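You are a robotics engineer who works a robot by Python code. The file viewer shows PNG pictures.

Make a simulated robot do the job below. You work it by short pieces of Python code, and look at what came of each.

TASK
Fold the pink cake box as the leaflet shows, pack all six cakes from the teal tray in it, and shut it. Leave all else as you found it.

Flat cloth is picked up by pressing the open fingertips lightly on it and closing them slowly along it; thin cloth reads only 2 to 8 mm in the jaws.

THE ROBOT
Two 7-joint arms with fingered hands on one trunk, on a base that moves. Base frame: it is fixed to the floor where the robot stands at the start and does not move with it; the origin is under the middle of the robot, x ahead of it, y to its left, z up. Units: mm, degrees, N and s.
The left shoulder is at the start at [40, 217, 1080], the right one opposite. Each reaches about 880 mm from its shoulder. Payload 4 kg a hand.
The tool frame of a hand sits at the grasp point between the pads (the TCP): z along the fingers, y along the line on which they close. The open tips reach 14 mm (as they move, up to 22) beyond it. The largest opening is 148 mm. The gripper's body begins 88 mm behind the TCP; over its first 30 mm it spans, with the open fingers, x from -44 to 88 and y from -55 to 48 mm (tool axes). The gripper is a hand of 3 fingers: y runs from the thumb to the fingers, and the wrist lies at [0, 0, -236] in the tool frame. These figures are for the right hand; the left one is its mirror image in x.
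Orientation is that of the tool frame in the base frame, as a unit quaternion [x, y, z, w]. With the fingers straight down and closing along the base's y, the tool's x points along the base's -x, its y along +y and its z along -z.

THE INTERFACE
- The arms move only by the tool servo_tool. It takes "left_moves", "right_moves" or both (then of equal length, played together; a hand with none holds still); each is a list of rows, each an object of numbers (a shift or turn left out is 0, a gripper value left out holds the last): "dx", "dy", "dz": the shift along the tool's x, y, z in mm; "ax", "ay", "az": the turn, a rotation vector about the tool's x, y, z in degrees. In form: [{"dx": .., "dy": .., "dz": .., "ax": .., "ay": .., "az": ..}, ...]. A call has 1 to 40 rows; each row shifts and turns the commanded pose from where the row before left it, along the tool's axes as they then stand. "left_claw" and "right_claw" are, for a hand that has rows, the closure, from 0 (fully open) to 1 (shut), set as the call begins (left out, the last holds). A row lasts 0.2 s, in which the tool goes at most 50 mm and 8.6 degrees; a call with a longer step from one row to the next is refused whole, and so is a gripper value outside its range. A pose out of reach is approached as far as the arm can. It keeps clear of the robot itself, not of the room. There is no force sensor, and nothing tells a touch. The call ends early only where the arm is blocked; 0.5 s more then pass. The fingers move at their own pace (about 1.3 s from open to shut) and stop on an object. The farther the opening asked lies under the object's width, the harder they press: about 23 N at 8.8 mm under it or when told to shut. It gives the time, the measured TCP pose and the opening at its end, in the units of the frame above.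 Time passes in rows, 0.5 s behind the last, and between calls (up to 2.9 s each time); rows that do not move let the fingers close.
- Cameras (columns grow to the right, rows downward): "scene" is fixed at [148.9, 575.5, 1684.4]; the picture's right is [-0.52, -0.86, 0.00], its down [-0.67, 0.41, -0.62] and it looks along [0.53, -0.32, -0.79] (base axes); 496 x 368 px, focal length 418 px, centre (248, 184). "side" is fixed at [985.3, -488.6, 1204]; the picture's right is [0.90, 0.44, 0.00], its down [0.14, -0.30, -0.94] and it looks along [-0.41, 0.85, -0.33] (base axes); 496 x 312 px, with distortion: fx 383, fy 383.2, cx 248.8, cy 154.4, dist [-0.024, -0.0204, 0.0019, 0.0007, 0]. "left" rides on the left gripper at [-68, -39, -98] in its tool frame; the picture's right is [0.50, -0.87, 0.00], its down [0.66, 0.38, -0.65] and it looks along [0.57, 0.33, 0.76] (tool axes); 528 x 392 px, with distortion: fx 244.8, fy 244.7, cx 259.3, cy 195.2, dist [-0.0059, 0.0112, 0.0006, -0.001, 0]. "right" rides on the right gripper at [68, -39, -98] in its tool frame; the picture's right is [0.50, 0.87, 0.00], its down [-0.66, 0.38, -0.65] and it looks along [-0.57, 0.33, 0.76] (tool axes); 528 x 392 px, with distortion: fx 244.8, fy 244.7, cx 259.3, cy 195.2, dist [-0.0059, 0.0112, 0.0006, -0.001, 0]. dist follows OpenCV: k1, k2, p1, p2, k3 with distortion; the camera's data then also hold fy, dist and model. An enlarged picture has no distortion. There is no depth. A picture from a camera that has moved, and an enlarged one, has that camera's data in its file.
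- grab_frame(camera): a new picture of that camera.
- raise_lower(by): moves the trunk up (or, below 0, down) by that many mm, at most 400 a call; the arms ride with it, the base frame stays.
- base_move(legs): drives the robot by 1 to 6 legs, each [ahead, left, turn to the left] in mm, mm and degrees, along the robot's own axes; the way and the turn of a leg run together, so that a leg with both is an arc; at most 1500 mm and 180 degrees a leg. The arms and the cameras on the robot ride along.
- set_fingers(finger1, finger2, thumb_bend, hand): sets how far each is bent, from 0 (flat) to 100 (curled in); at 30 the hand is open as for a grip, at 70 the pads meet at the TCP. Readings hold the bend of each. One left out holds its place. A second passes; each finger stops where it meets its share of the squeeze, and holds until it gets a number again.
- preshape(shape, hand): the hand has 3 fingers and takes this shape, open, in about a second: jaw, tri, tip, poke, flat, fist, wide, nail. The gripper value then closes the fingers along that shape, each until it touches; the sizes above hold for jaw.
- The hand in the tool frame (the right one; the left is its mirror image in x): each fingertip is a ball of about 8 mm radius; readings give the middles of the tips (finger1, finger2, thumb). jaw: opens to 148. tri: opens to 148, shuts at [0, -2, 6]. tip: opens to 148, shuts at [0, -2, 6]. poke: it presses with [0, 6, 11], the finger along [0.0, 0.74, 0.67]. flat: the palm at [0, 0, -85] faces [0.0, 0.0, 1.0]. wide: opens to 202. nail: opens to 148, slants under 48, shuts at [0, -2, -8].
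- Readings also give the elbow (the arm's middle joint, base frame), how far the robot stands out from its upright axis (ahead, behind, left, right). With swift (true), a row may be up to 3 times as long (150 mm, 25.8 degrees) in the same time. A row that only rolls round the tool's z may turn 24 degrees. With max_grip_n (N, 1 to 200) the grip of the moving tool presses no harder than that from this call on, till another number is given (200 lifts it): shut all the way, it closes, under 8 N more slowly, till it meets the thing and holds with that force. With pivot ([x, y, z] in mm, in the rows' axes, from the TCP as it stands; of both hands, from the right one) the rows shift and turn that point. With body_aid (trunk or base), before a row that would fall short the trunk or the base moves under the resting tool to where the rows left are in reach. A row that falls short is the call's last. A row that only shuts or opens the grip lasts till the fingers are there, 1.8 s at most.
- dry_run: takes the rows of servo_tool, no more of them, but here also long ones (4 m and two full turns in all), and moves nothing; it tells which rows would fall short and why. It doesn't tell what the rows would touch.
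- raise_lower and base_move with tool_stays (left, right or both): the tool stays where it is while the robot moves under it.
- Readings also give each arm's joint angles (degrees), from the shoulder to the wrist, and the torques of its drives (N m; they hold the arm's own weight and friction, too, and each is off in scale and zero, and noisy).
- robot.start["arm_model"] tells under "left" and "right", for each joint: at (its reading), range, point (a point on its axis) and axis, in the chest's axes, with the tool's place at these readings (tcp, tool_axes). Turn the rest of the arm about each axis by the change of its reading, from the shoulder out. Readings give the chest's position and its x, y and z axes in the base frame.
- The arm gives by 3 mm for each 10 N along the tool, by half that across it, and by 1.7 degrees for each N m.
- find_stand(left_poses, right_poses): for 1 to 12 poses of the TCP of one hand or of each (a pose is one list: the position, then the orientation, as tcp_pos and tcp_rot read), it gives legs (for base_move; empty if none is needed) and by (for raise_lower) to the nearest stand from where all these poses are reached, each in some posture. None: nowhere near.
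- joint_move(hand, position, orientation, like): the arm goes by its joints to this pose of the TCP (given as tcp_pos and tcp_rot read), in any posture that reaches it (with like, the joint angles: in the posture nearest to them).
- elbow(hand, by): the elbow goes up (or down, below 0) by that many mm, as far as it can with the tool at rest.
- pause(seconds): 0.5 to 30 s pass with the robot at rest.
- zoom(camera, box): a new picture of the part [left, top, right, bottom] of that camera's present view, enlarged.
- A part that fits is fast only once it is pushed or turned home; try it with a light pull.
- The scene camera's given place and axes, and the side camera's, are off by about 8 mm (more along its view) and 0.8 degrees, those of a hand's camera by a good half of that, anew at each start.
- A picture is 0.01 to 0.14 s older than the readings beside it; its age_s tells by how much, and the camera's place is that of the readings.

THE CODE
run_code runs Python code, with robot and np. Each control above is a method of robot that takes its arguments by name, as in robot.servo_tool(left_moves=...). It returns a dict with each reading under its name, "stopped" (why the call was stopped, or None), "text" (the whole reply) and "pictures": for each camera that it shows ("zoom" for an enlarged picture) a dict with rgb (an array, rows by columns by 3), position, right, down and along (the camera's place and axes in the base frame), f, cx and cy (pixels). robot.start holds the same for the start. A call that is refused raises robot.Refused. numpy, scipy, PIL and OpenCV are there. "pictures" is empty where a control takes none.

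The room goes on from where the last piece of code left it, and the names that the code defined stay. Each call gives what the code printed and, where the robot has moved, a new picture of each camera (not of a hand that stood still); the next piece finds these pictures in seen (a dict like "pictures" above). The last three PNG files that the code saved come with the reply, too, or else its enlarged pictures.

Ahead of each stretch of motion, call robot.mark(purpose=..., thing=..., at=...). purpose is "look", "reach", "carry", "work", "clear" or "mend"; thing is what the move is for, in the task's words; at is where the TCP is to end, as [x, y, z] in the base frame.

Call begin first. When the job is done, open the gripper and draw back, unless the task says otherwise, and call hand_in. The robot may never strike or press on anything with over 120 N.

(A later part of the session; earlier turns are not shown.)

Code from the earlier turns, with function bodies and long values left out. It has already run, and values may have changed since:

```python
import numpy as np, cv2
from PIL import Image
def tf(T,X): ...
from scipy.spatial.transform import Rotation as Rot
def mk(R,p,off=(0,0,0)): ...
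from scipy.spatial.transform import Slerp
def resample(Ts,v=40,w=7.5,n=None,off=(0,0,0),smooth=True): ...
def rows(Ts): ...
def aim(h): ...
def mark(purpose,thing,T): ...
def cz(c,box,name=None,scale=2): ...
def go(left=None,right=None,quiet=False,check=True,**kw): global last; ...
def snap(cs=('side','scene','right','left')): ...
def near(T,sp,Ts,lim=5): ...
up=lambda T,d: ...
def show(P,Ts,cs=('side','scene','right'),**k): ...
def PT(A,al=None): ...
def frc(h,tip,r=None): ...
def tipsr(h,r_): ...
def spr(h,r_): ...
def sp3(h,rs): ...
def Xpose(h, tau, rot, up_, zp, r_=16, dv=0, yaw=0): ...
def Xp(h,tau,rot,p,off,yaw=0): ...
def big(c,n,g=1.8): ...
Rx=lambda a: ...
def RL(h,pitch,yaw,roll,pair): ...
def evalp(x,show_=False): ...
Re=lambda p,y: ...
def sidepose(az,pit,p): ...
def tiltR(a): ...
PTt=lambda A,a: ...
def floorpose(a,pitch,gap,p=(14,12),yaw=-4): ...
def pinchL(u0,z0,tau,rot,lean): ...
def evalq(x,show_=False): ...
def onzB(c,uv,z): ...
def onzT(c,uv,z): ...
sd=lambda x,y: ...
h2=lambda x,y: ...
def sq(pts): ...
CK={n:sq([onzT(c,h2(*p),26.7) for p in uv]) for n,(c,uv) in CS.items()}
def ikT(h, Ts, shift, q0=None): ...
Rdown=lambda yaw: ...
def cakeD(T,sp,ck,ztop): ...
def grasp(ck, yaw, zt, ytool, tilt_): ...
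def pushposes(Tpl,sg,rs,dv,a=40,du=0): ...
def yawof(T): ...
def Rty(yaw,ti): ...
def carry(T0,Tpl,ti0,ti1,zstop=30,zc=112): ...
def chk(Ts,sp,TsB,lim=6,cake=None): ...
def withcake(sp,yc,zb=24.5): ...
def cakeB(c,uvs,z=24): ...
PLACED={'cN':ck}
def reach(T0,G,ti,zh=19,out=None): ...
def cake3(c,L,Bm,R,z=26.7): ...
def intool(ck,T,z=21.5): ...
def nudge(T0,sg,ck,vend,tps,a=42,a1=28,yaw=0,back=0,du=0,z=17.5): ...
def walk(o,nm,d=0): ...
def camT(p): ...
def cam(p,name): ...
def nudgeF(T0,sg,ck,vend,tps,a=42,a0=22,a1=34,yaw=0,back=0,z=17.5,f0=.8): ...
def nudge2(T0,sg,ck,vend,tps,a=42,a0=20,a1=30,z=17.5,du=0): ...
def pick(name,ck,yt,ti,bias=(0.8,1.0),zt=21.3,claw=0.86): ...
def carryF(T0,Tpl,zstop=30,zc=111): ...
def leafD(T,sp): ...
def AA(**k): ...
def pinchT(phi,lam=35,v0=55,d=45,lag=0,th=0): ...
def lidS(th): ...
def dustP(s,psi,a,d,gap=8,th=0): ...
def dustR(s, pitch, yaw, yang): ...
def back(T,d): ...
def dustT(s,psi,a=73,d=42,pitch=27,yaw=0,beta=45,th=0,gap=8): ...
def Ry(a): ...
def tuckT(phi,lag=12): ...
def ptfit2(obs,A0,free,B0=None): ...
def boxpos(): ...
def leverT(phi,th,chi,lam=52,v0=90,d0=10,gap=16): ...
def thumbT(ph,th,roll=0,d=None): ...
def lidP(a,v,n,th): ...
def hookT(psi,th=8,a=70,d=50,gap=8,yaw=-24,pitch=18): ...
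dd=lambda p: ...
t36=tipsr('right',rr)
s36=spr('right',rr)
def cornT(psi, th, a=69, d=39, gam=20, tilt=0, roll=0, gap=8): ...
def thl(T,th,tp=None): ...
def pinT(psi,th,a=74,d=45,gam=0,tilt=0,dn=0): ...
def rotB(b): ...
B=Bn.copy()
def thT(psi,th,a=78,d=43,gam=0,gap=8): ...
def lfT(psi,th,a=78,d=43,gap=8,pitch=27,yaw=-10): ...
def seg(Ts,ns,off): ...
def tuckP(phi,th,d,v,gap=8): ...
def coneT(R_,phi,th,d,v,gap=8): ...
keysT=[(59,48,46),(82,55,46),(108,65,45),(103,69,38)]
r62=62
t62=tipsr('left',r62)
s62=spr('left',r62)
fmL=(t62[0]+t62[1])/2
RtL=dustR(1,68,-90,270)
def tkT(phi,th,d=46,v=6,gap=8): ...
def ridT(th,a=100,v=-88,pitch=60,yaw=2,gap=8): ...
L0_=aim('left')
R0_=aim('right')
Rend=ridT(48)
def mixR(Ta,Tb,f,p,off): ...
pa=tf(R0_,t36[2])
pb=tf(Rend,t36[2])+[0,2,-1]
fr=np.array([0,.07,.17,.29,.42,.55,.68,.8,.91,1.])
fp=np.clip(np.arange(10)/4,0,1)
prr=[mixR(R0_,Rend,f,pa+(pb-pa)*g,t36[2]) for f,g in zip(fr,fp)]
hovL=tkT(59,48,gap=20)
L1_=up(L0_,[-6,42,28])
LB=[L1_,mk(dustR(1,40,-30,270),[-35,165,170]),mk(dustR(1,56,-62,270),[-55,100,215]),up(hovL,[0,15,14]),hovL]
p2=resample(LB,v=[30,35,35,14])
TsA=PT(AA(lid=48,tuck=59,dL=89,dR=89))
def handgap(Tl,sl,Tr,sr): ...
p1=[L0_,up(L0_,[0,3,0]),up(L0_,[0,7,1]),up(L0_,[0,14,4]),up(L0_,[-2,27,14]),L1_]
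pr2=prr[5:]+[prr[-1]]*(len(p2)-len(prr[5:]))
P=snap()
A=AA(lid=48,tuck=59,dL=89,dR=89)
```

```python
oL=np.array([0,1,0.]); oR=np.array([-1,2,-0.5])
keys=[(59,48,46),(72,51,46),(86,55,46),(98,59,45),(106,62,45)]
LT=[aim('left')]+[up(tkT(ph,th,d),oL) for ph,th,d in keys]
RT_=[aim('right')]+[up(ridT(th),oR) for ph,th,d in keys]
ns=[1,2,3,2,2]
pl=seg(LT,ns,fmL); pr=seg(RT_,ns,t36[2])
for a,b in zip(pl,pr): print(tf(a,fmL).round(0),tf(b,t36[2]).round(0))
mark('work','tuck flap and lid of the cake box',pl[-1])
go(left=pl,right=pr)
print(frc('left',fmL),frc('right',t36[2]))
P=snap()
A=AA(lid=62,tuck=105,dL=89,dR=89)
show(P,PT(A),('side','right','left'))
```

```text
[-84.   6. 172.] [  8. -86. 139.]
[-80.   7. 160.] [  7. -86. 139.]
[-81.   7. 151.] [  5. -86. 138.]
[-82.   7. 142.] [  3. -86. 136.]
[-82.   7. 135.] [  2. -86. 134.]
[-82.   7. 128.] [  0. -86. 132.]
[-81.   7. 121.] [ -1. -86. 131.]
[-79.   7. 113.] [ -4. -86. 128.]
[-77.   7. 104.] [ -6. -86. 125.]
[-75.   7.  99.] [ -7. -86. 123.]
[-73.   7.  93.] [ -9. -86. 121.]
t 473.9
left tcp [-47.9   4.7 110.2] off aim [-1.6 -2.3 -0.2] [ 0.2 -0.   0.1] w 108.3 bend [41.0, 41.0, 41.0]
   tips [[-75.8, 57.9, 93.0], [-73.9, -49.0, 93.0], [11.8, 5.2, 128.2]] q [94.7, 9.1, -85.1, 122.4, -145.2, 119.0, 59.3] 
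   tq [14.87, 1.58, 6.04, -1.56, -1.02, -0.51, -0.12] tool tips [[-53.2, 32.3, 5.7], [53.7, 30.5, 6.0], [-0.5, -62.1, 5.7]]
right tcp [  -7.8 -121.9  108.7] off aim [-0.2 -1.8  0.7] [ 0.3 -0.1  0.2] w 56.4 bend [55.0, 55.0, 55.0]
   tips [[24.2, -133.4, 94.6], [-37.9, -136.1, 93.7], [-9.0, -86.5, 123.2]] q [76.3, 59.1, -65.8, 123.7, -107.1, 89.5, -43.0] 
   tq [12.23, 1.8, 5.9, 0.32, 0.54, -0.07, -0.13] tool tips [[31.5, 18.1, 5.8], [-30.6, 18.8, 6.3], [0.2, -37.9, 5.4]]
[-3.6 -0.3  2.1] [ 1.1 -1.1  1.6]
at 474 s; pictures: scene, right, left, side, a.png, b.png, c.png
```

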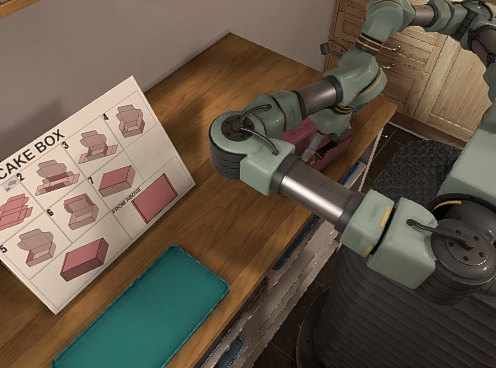

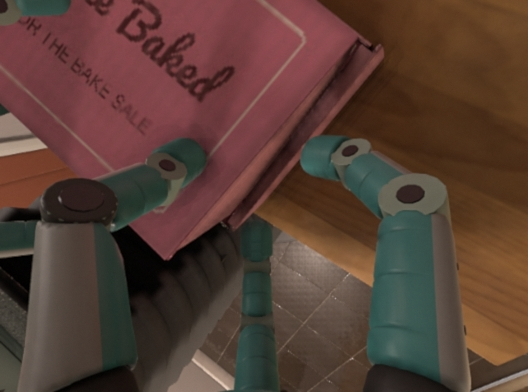

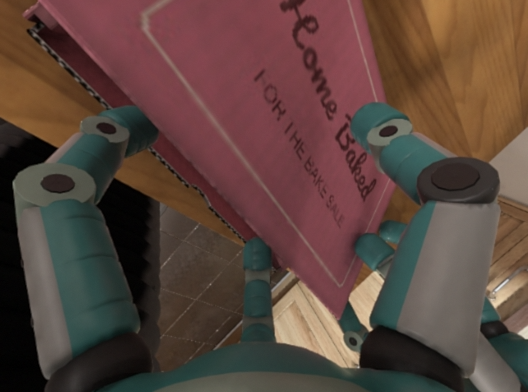

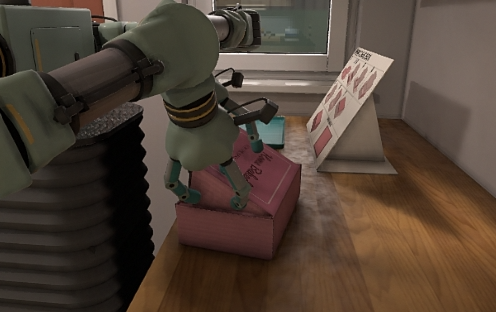

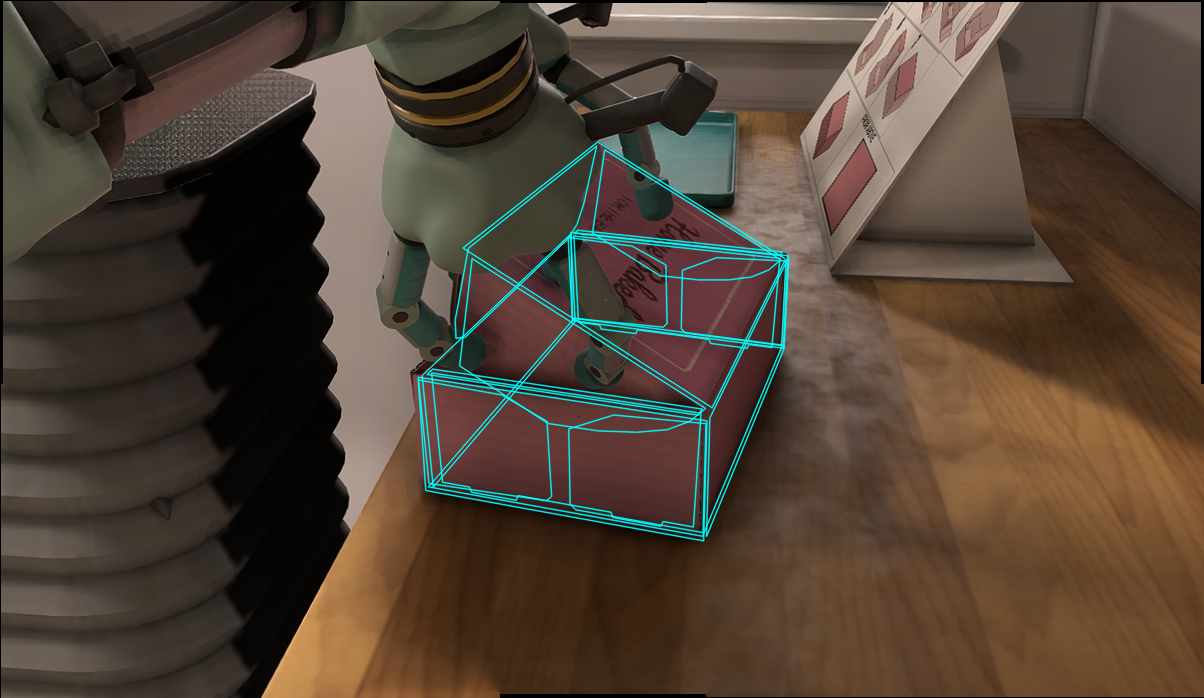

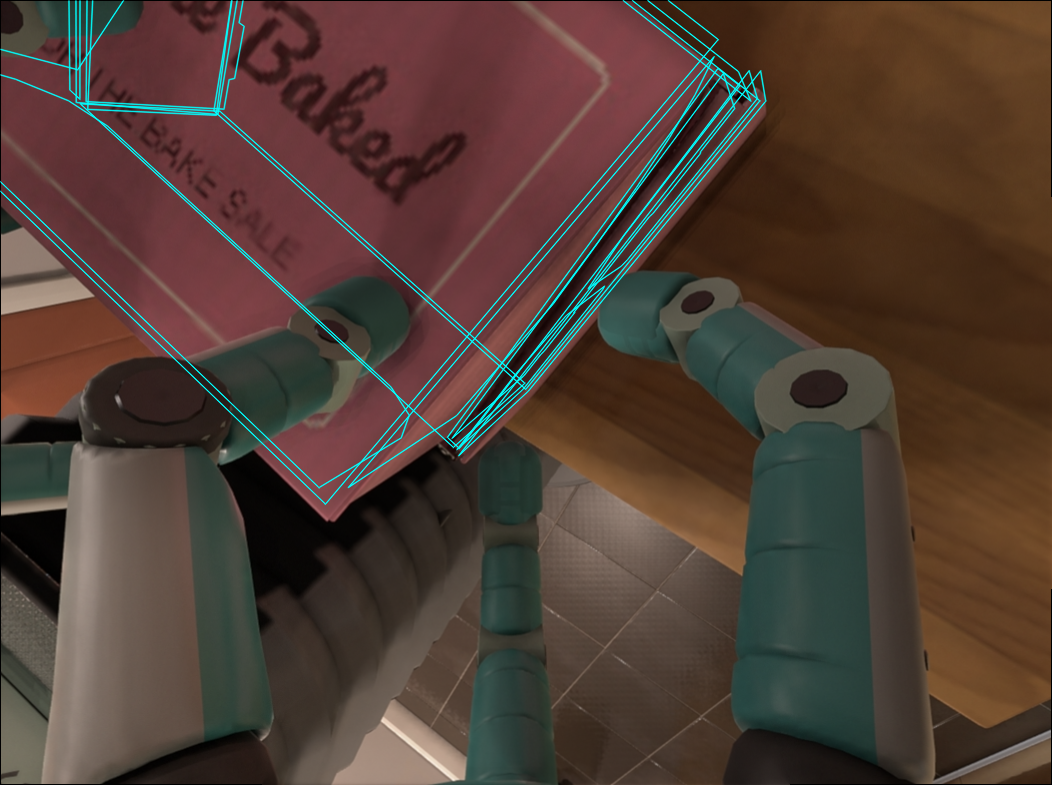

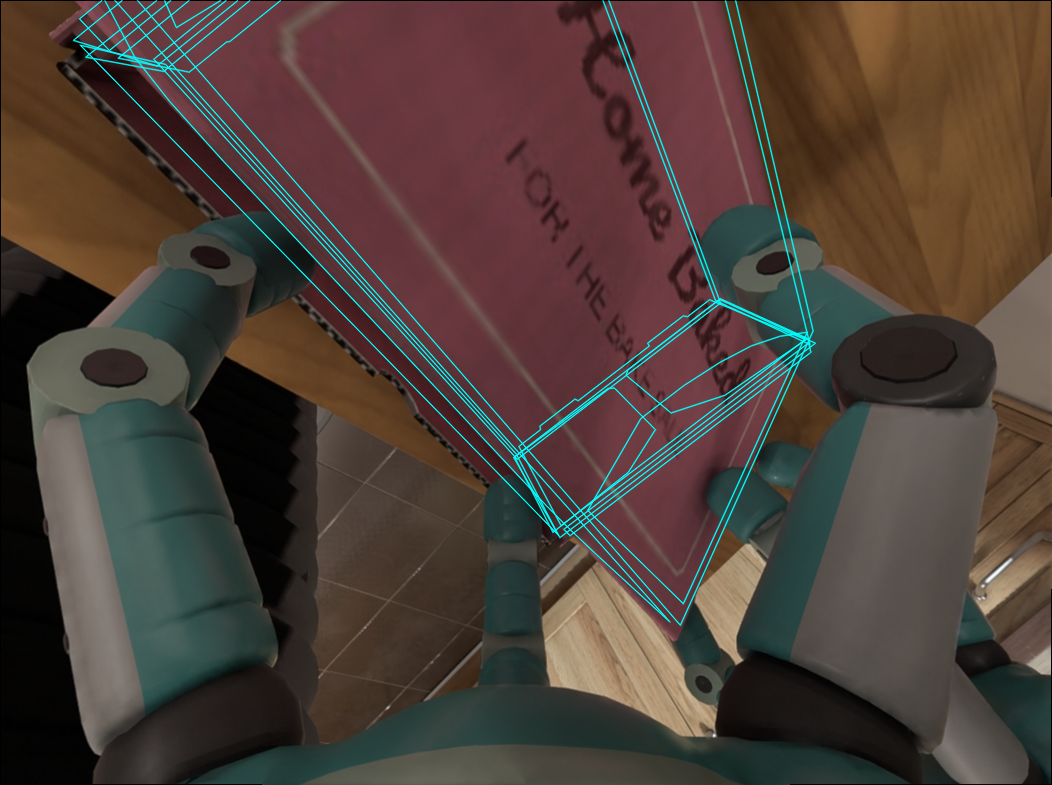

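```python
oL=np.array([0.5,1,0.]); oR=np.array([-0.5,2,-1.5])
keys=[(106,66,43),(102,70,37)]
LT=[aim('left')]+[up(tkT(ph,th,d),oL) for ph,th,d in keys]
print([tf(T,fmL).round(1) for T in LT])
Lk=LT[-1]
LT+=[up(Lk,[-12,0,5]),up(Lk,[-20,8,45])]
RT_=[aim('right')]+[up(ridT(th),oR) for th in (66,70,74,82)]
ns=[2,2,2,3]
pl=seg(LT,ns,fmL); pr=seg(RT_,ns,t36[2])
for T,th in zip(pl,np.interp(np.arange(10),[0,2,4,6,9],[62,66,70,74,82])): print(tf(T,fmL).round(0),{k:x for k,x in near(T,s62,PT(AA(lid=th,tuck=100,dL=89,dR=89)),9).items() if k[1]!='tuck'})
mark('work','lid of the cake box',pr[-1])
go(left=pl,right=pr)
print(frc('right',t36[2]))
P=snap()
A=AA(lid=82,tuck=90,dL=89,dR=89)
for n,c in zip('abc',('side','right','left')): Image.fromarray(P[c]['rgb']).save(n+'.png')
```

```text
[array([-72.9,   7. ,  93.2]), array([-73.6,   7. ,  84.7]), array([-76.7,   7. ,  81.1])]
[-73.   7.  93.] {}
[-73.   7.  89.] {}
[-74.   7.  85.] {}
[-75.   7.  83.] {('f0t', 'front'): 8.3, ('f1t', 'front'): 8.3}
[-77.   7.  81.] {('f0t', 'front'): 6.3, ('f1t', 'front'): 6.3}
[-83.   7.  84.] {}
[-89.   7.  86.] {}
[-91.  10.  99.] {}
[-94.  12. 113.] {}
[-97.  15. 126.] {}
t 476.9
left tcp [-70.2  12.5 143.5] off aim [-0.  -2.5  0.2] [ 0.2  0.2 -0. ] w 108.1 bend [41.0, 41.0, 41.0]
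   tips [[-95.9, 66.4, 126.8], [-96.3, -41.1, 126.4], [-10.4, 12.9, 161.3]] q [98.6, 9.8, -81.4, 126.2, -141.0, 122.3, 60.6] 
   tq [14.37, 1.58, 6.23, -1.1, -0.4, -0.09, -0.1] tool tips [[-53.8, 30.2, 6.1], [53.7, 30.5, 6.0], [-0.5, -62.1, 5.7]]
right tcp [ -21.9 -121.9   75.4] off aim [-0.8 -1.7  0.4] [ 0.3 -0.1  0.1] w 55.4 bend [55.0, 55.0, 55.0]
   tips [[10.1, -133.4, 61.3], [-51.9, -136.0, 60.5], [-23.5, -87.6, 88.1]] q [71.5, 60.3, -66.7, 127.0, -110.1, 85.1, -40.5] 
   tq [11.37, 2.98, 5.18, 0.31, 0.52, 0.3, -0.29] tool tips [[31.5, 18.1, 5.8], [-30.6, 18.8, 6.3], [-0.4, -36.0, 6.3]]
[1.5 0.7 2.7]
at 477 s; pictures: scene, right, left, side, a.png, b.png, c.png
```

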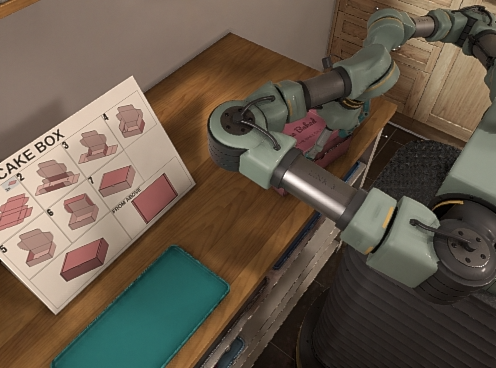

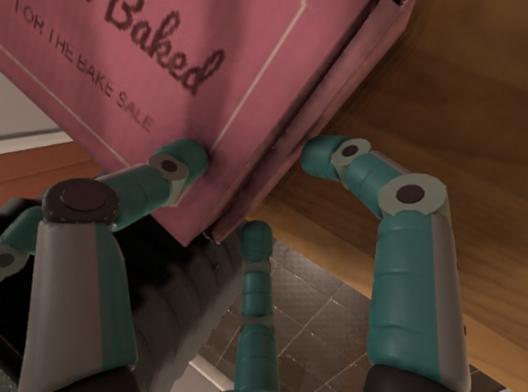

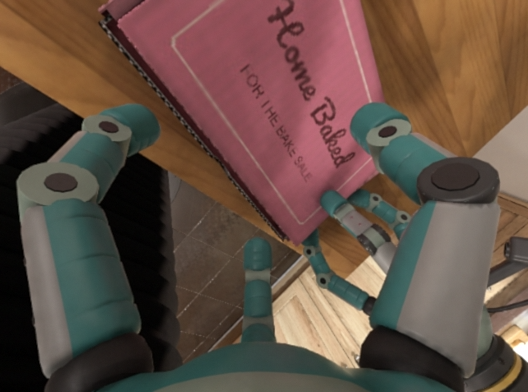

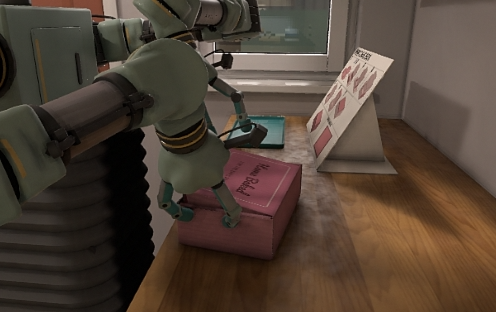

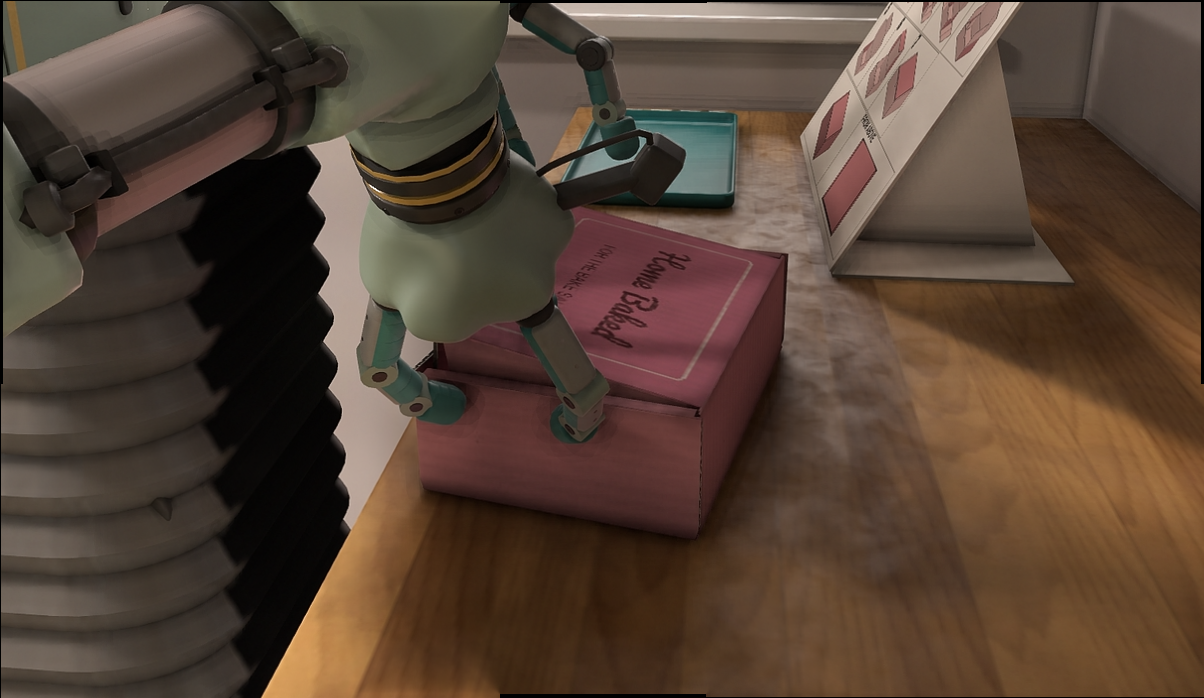

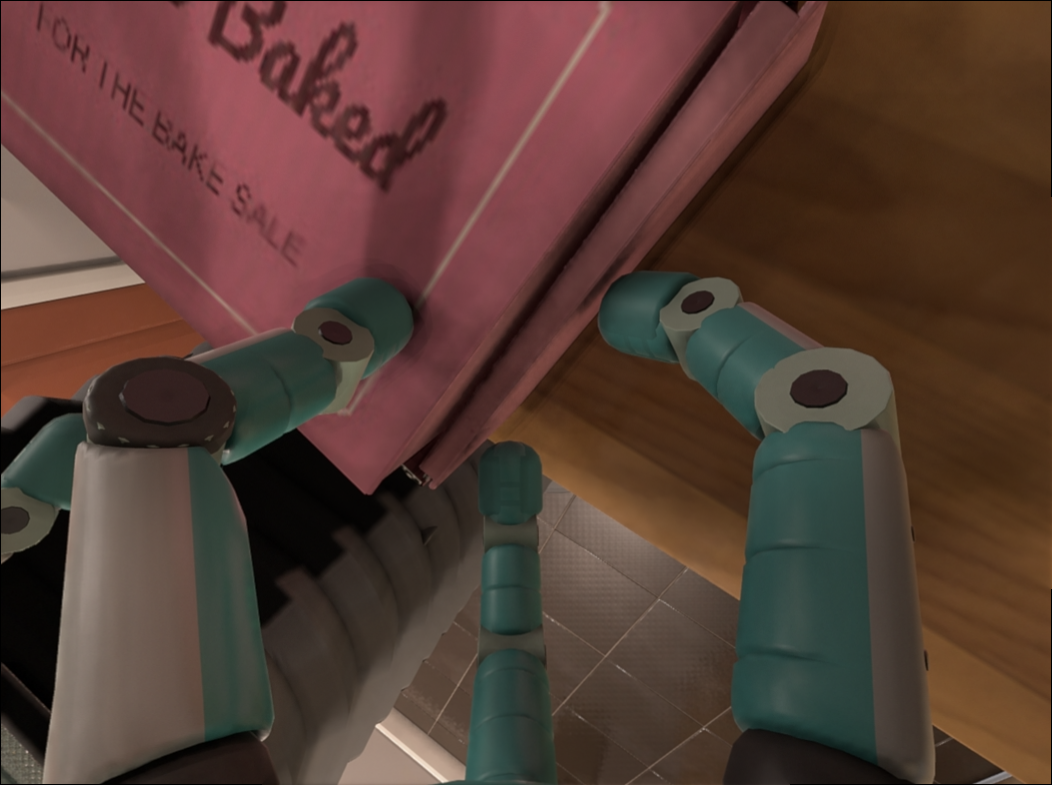

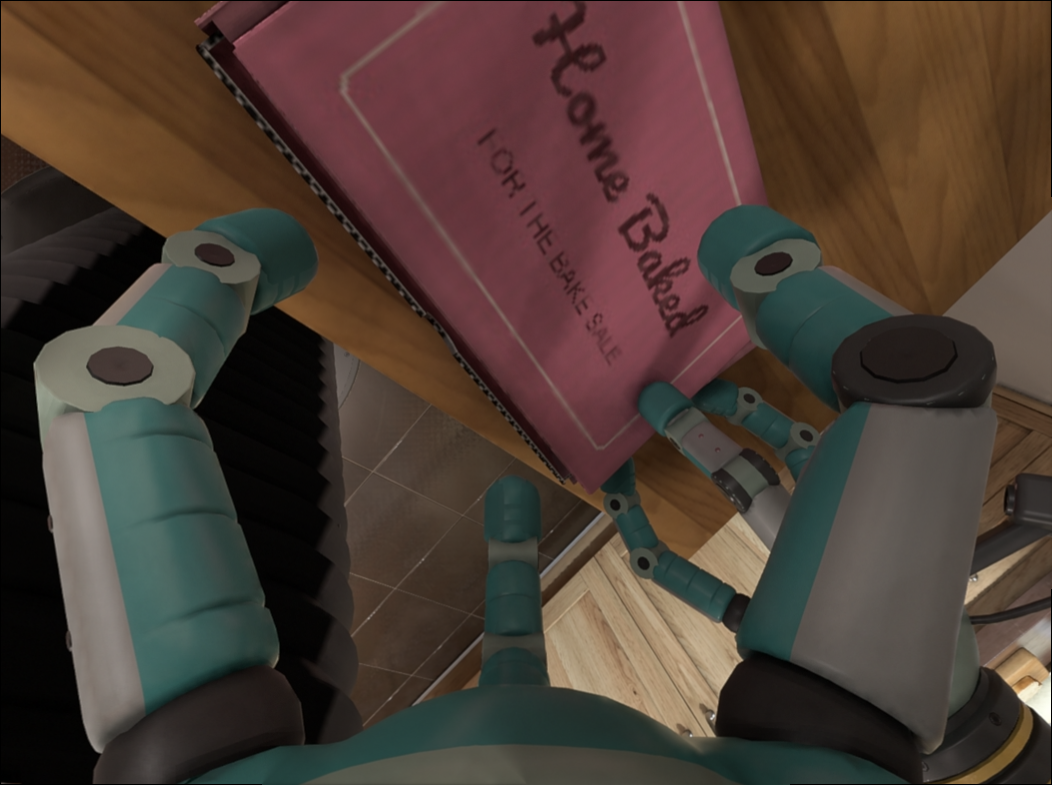

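```python
L0_=aim('left'); R0_=aim('right')
LB=[L0_,mk(dustR(1,64,-80,270),[-75,70,180]),mk(dustR(1,55,-55,270),[-70,190,200])]
pl=resample(LB,v=[28,30]); n=len(pl)-1
Rend=up(ridT(91.5),[-0.5,2,-2.5]); print(tf(Rend,t36[2]))
pr=resample([R0_,Rend],v=4.5); pr+=[Rend]*(n+1-len(pr)); print(len(pl),len(pr),[leafD(T,s62) for T in pl[-2:]])
mark('work','lid of the cake box',pr[-1])
go(left=pl,right=pr)
print(frc('right',t36[2]))
P=snap()
for n,c in zip('abc',('side','scene','left')): Image.fromarray(P[c]['rgb']).save(n+'.png')
```

```text
[-24.71 -86.    70.38]
8 8 [(219, 'f0t'), (207, 'f0t')]
t 478.9
left tcp [-70.1 190.2 202.5] off aim [-0.1  0.2  2.5] [-0.3  0.1  0.1] w 108.1 bend [41.0, 41.0, 41.0]
   tips [[-56.8, 246.3, 179.9], [-118.6, 158.3, 180.4], [-25.3, 159.8, 233.5]] q [91.0, 55.0, -64.3, 134.7, -118.6, 94.6, 6.1] 
   tq [11.47, 0.21, 6.2, -2.45, -0.25, -0.45, -0.07] tool tips [[-53.8, 30.2, 6.1], [53.7, 30.5, 6.0], [-0.5, -62.1, 5.7]]
right tcp [ -24.2 -121.5   58.5] off aim [-0.7 -1.4  0.9] [ 0.3 -0.2  0.1] w 57.1 bend [55.0, 55.0, 54.0]
   tips [[7.8, -133.0, 44.5], [-54.3, -135.7, 43.5], [-25.2, -88.6, 71.8]] q [69.0, 60.7, -67.5, 127.3, -111.5, 82.9, -40.4] 
   tq [11.76, 3.63, 4.85, 0.96, 0.41, 0.26, -0.14] tool tips [[31.5, 18.1, 5.8], [-30.6, 18.8, 6.3], [0.3, -35.1, 5.1]]
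[1.5 0.7 2.5]
at 479 s; pictures: scene, right, left, side, a.png, b.png, c.png
```

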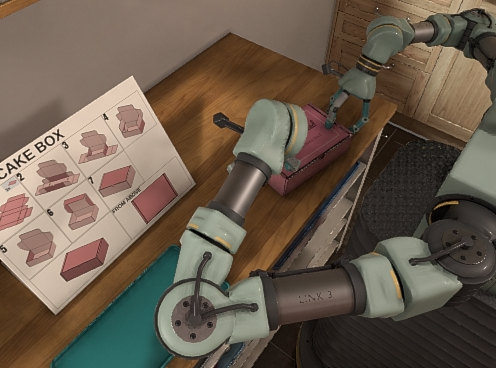

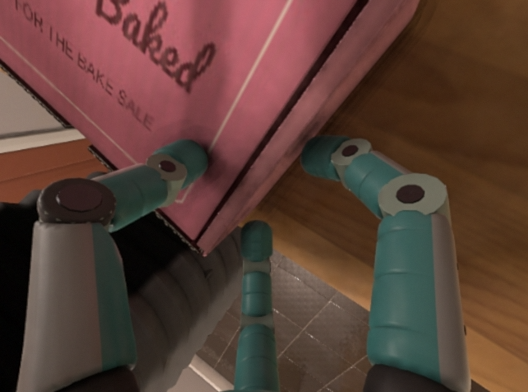

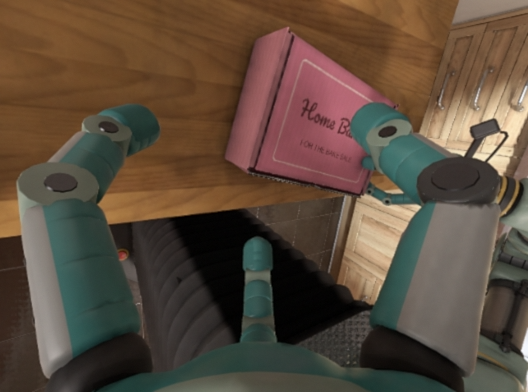

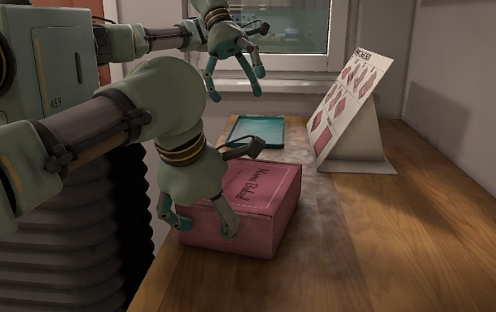

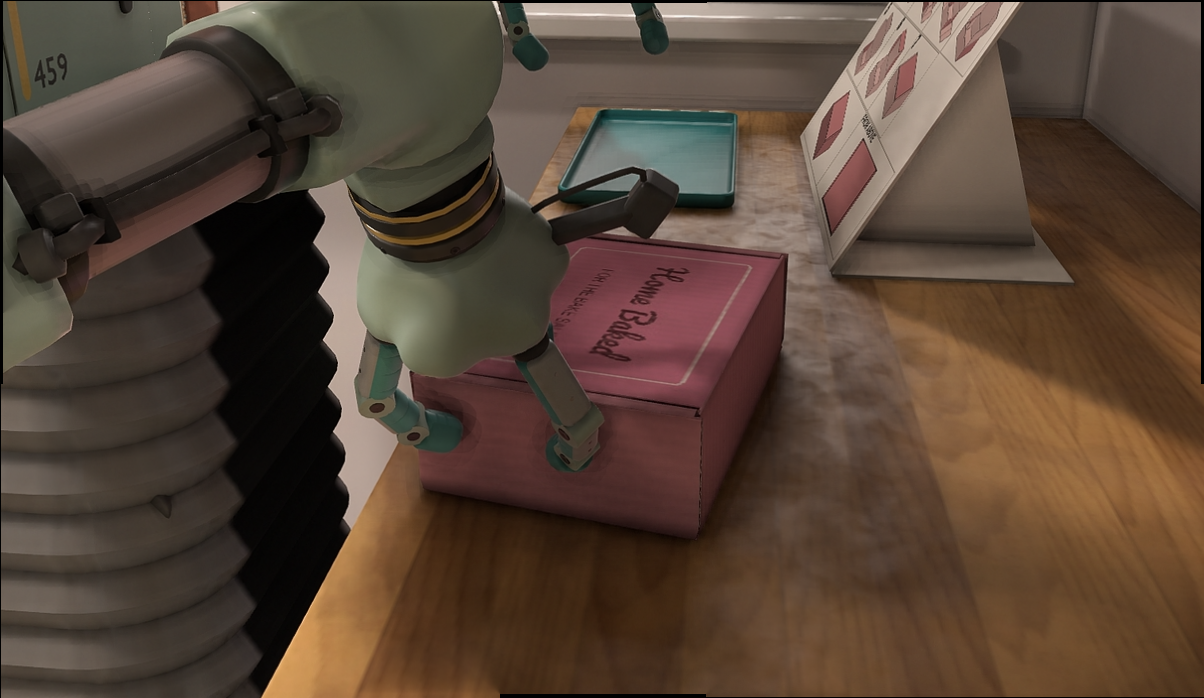

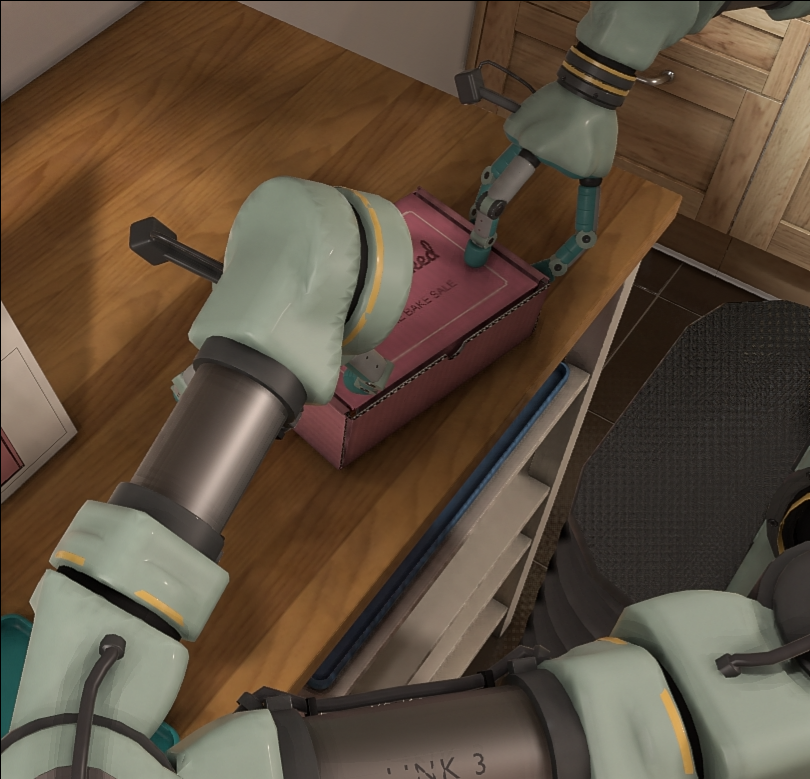

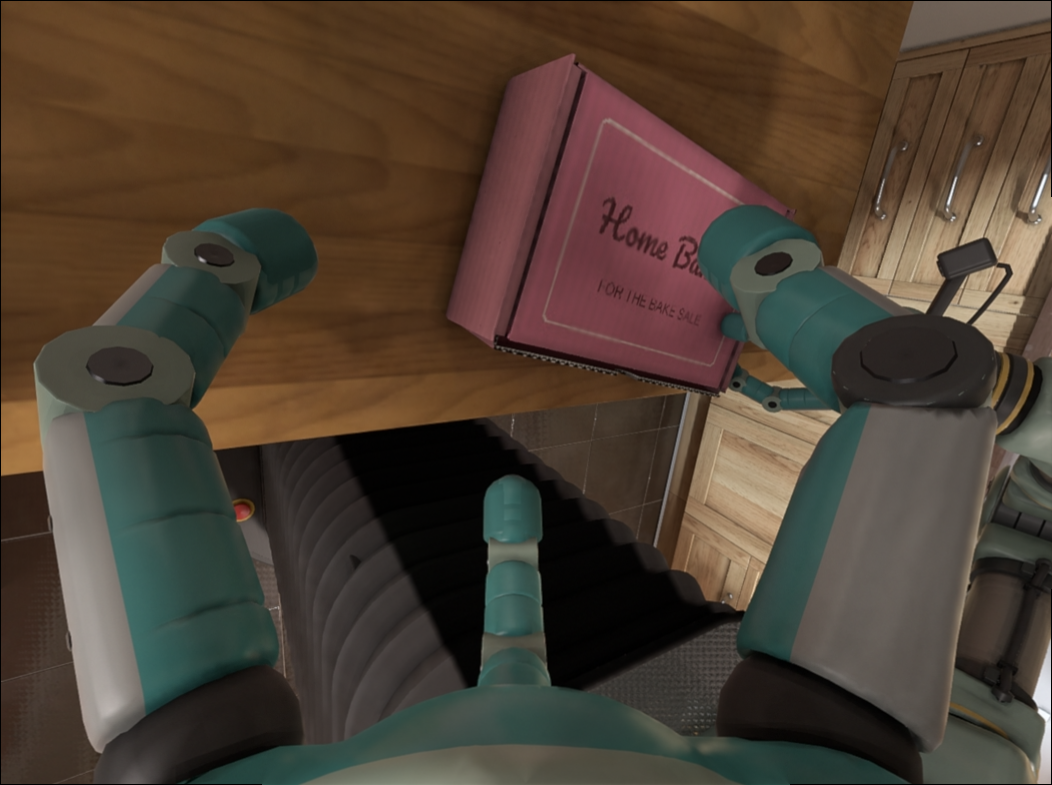

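```python
R0_=aim('right')
RB=[R0_,up(R0_,[0,-2,25]),up(R0_,[5,-35,85]),up(R0_,[10,-90,135])]
pr=resample(RB,v=[10,25,30])
mark('clear','pink cake box',pr[-1])
go(right=pr,quiet=False)
P=snap()
for n,c in zip('abc',('side','right','left')): Image.fromarray(P[c]['rgb']).save(n+'.png')
```

```text
t 481.2
right tcp [ -14.8 -214.7  192.3] off aim [-1.3 -4.6 -0.3] [0.1 0.  0.2] w 55.4 bend [55.0, 55.0, 55.0]
   tips [[17.2, -226.3, 178.2], [-44.9, -229.0, 177.5], [-16.2, -179.7, 205.0]] q [85.1, 71.3, -60.6, 119.1, -96.7, 103.5, -60.4] 
   tq [11.66, 2.08, 6.04, -1.42, 0.44, -0.12, -0.2] tool tips [[31.5, 18.1, 5.8], [-30.6, 18.8, 6.3], [-0.1, -36.7, 6.6]]
at 481 s; pictures: scene, right, side, a.png, b.png, c.png
```

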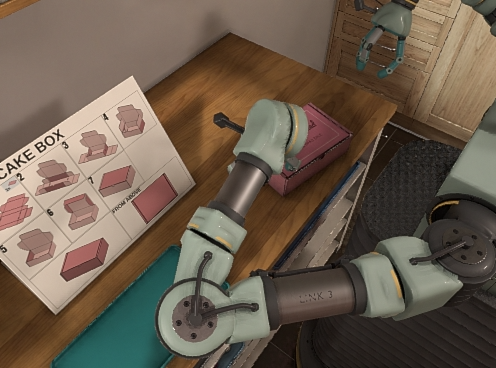

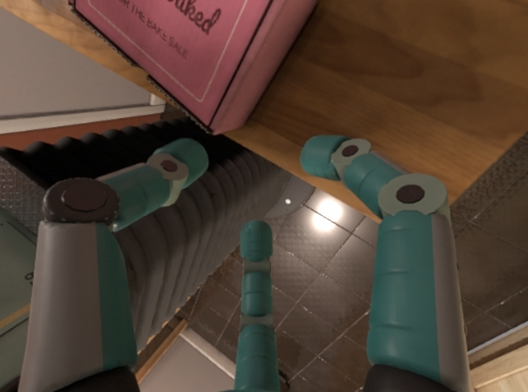

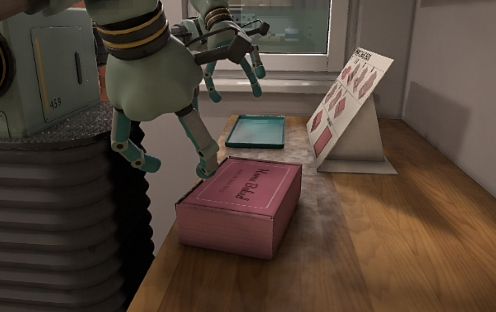

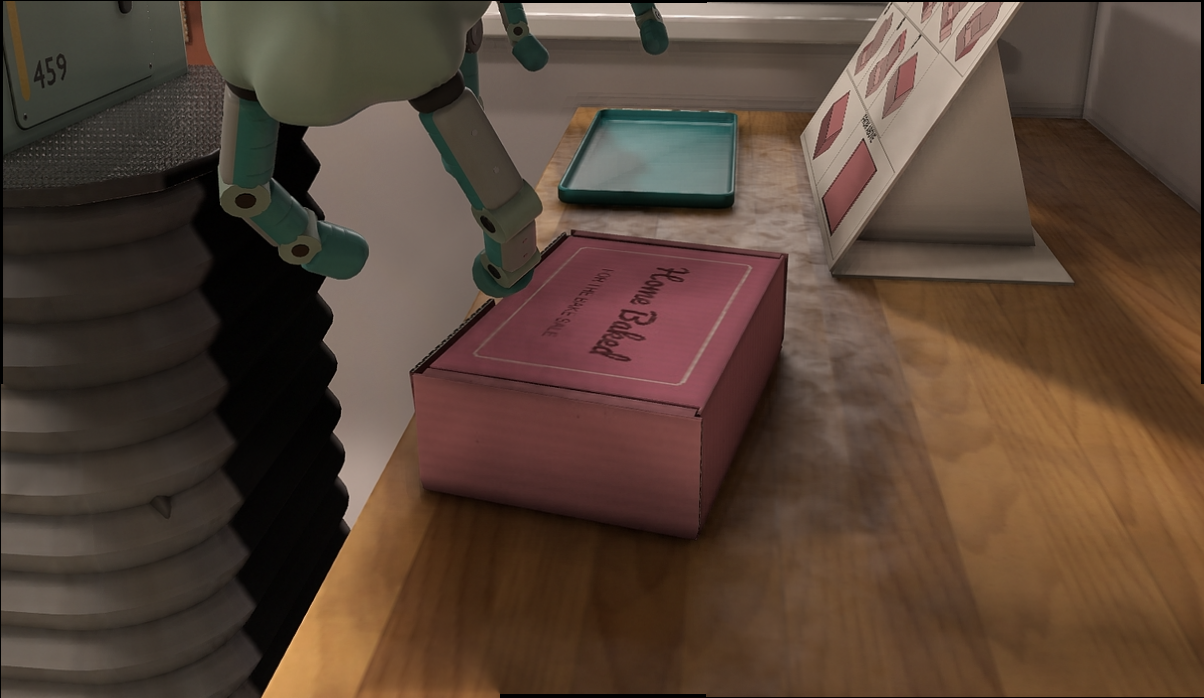

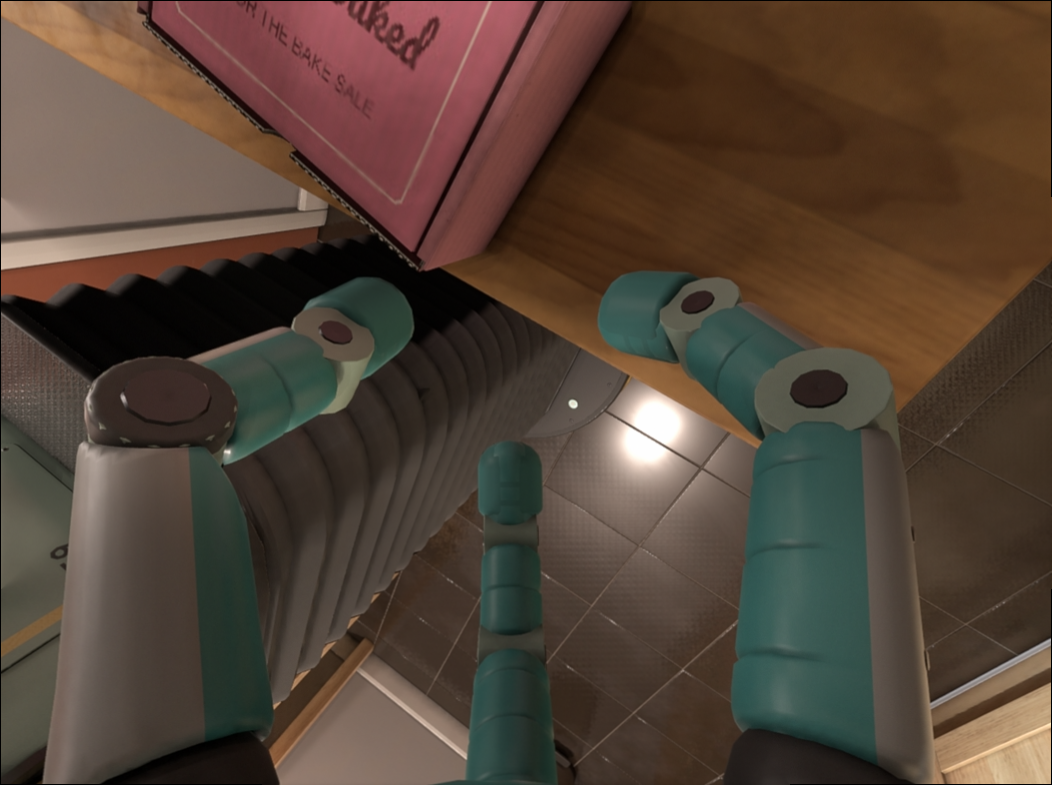

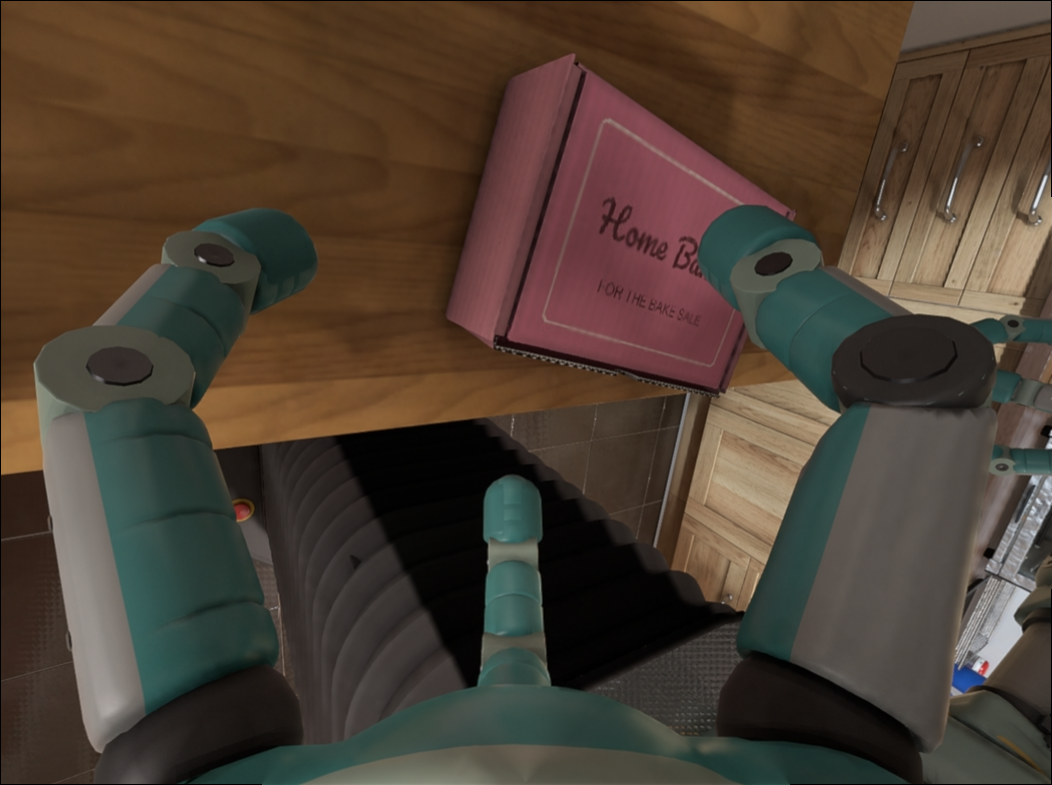

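```python
zb=cz('side',[165,145,315,265])
mark('clear','pink cake box',aim('right'))
go(left=[aim('left')]*2,right=[aim('right')]*2,left_claw=0.0,right_claw=0.0,quiet=True)
r=robot.pause(seconds=10); print(r['t'],r['left_width'],r['right_width'])
za=cz('side',[165,145,315,265],'a.png')
cz('scene',[0,70,200,320],'b.png')
cz('left',[210,15,410,210],'c.png')
g=lambda c:cv2.GaussianBlur(cv2.cvtColor(c['rgb'],cv2.COLOR_RGB2GRAY).astype(np.float32),(0,0),1)
a_,b_=g(zb),g(za); print(a_.shape)
H_,W_=a_.shape; sl=(slice(int(.25*H_),int(.45*H_)),slice(int(.33*W_),int(.6*W_)))
print('lid print shift px',cv2.phaseCorrelate(a_[sl],b_[sl]))
```

```text
492.5 147.2 146.7
(312, 496)
lid print shift px ((0.5834379123291882, -0.10540343573109823), 0.5555390772444231)
at 493 s; pictures: scene, right, left, side, a.png, b.png, c.png
```

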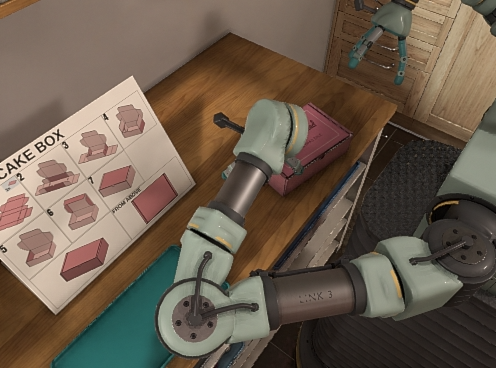

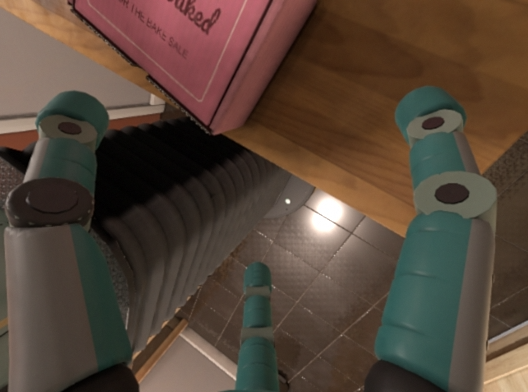

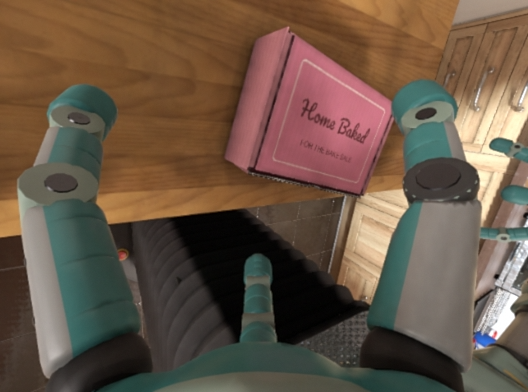

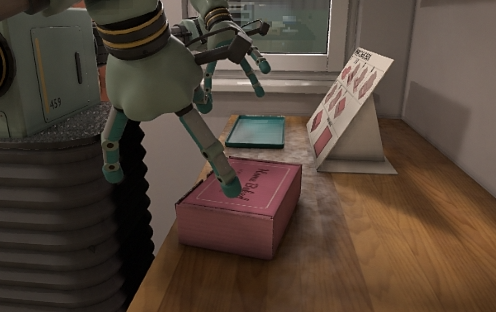

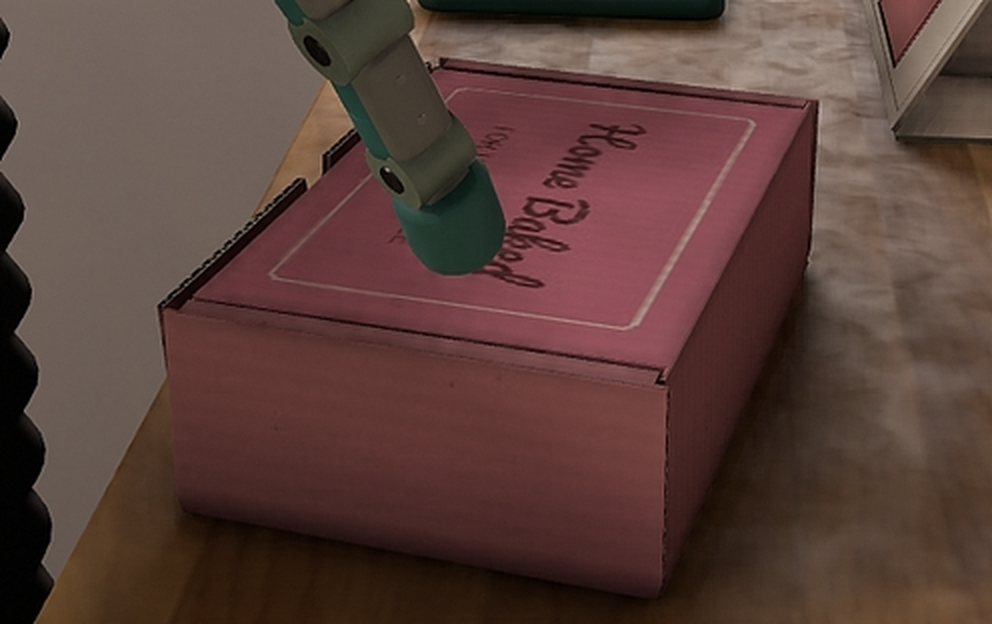

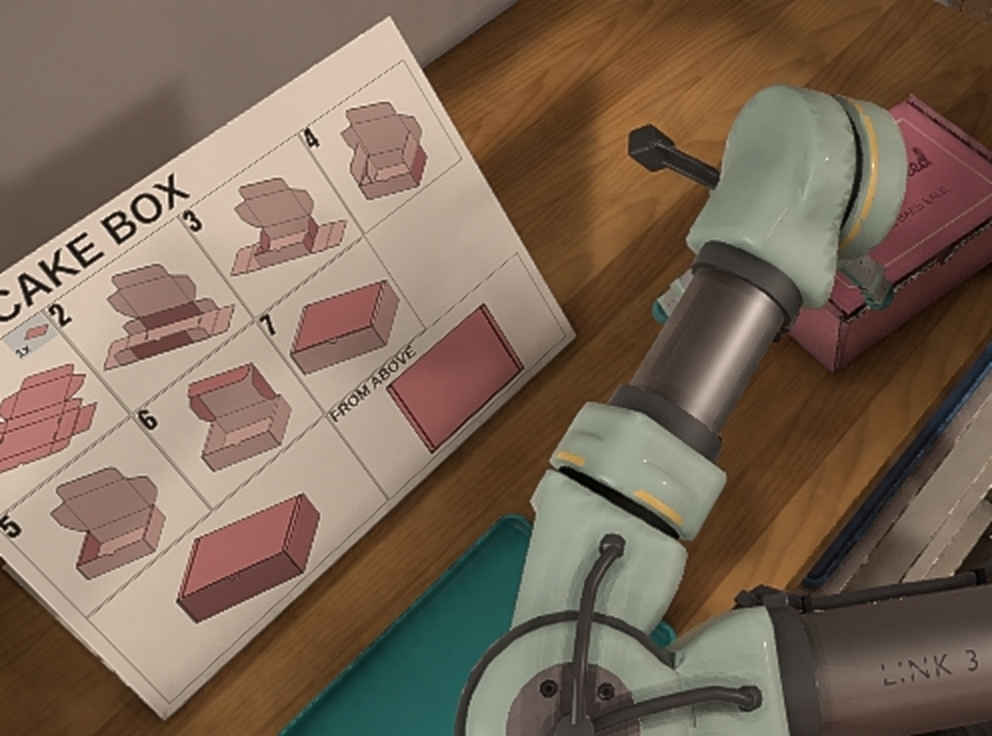

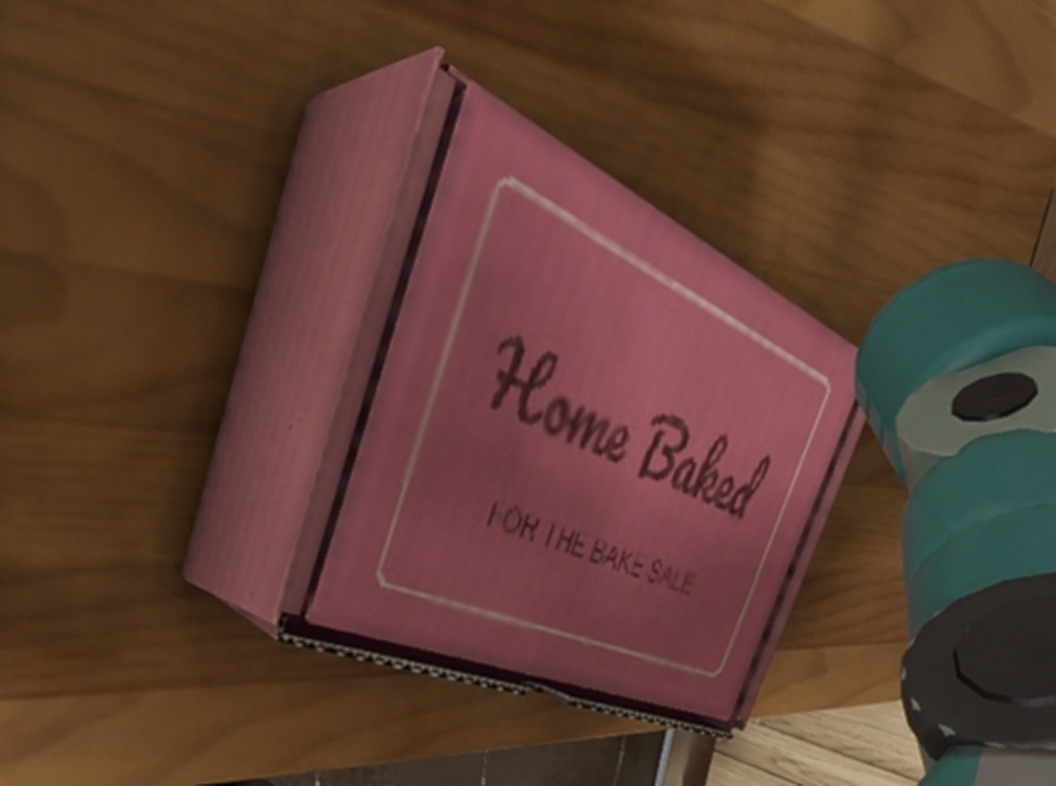

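Request:
hand_in()

```text
Handed in.
```

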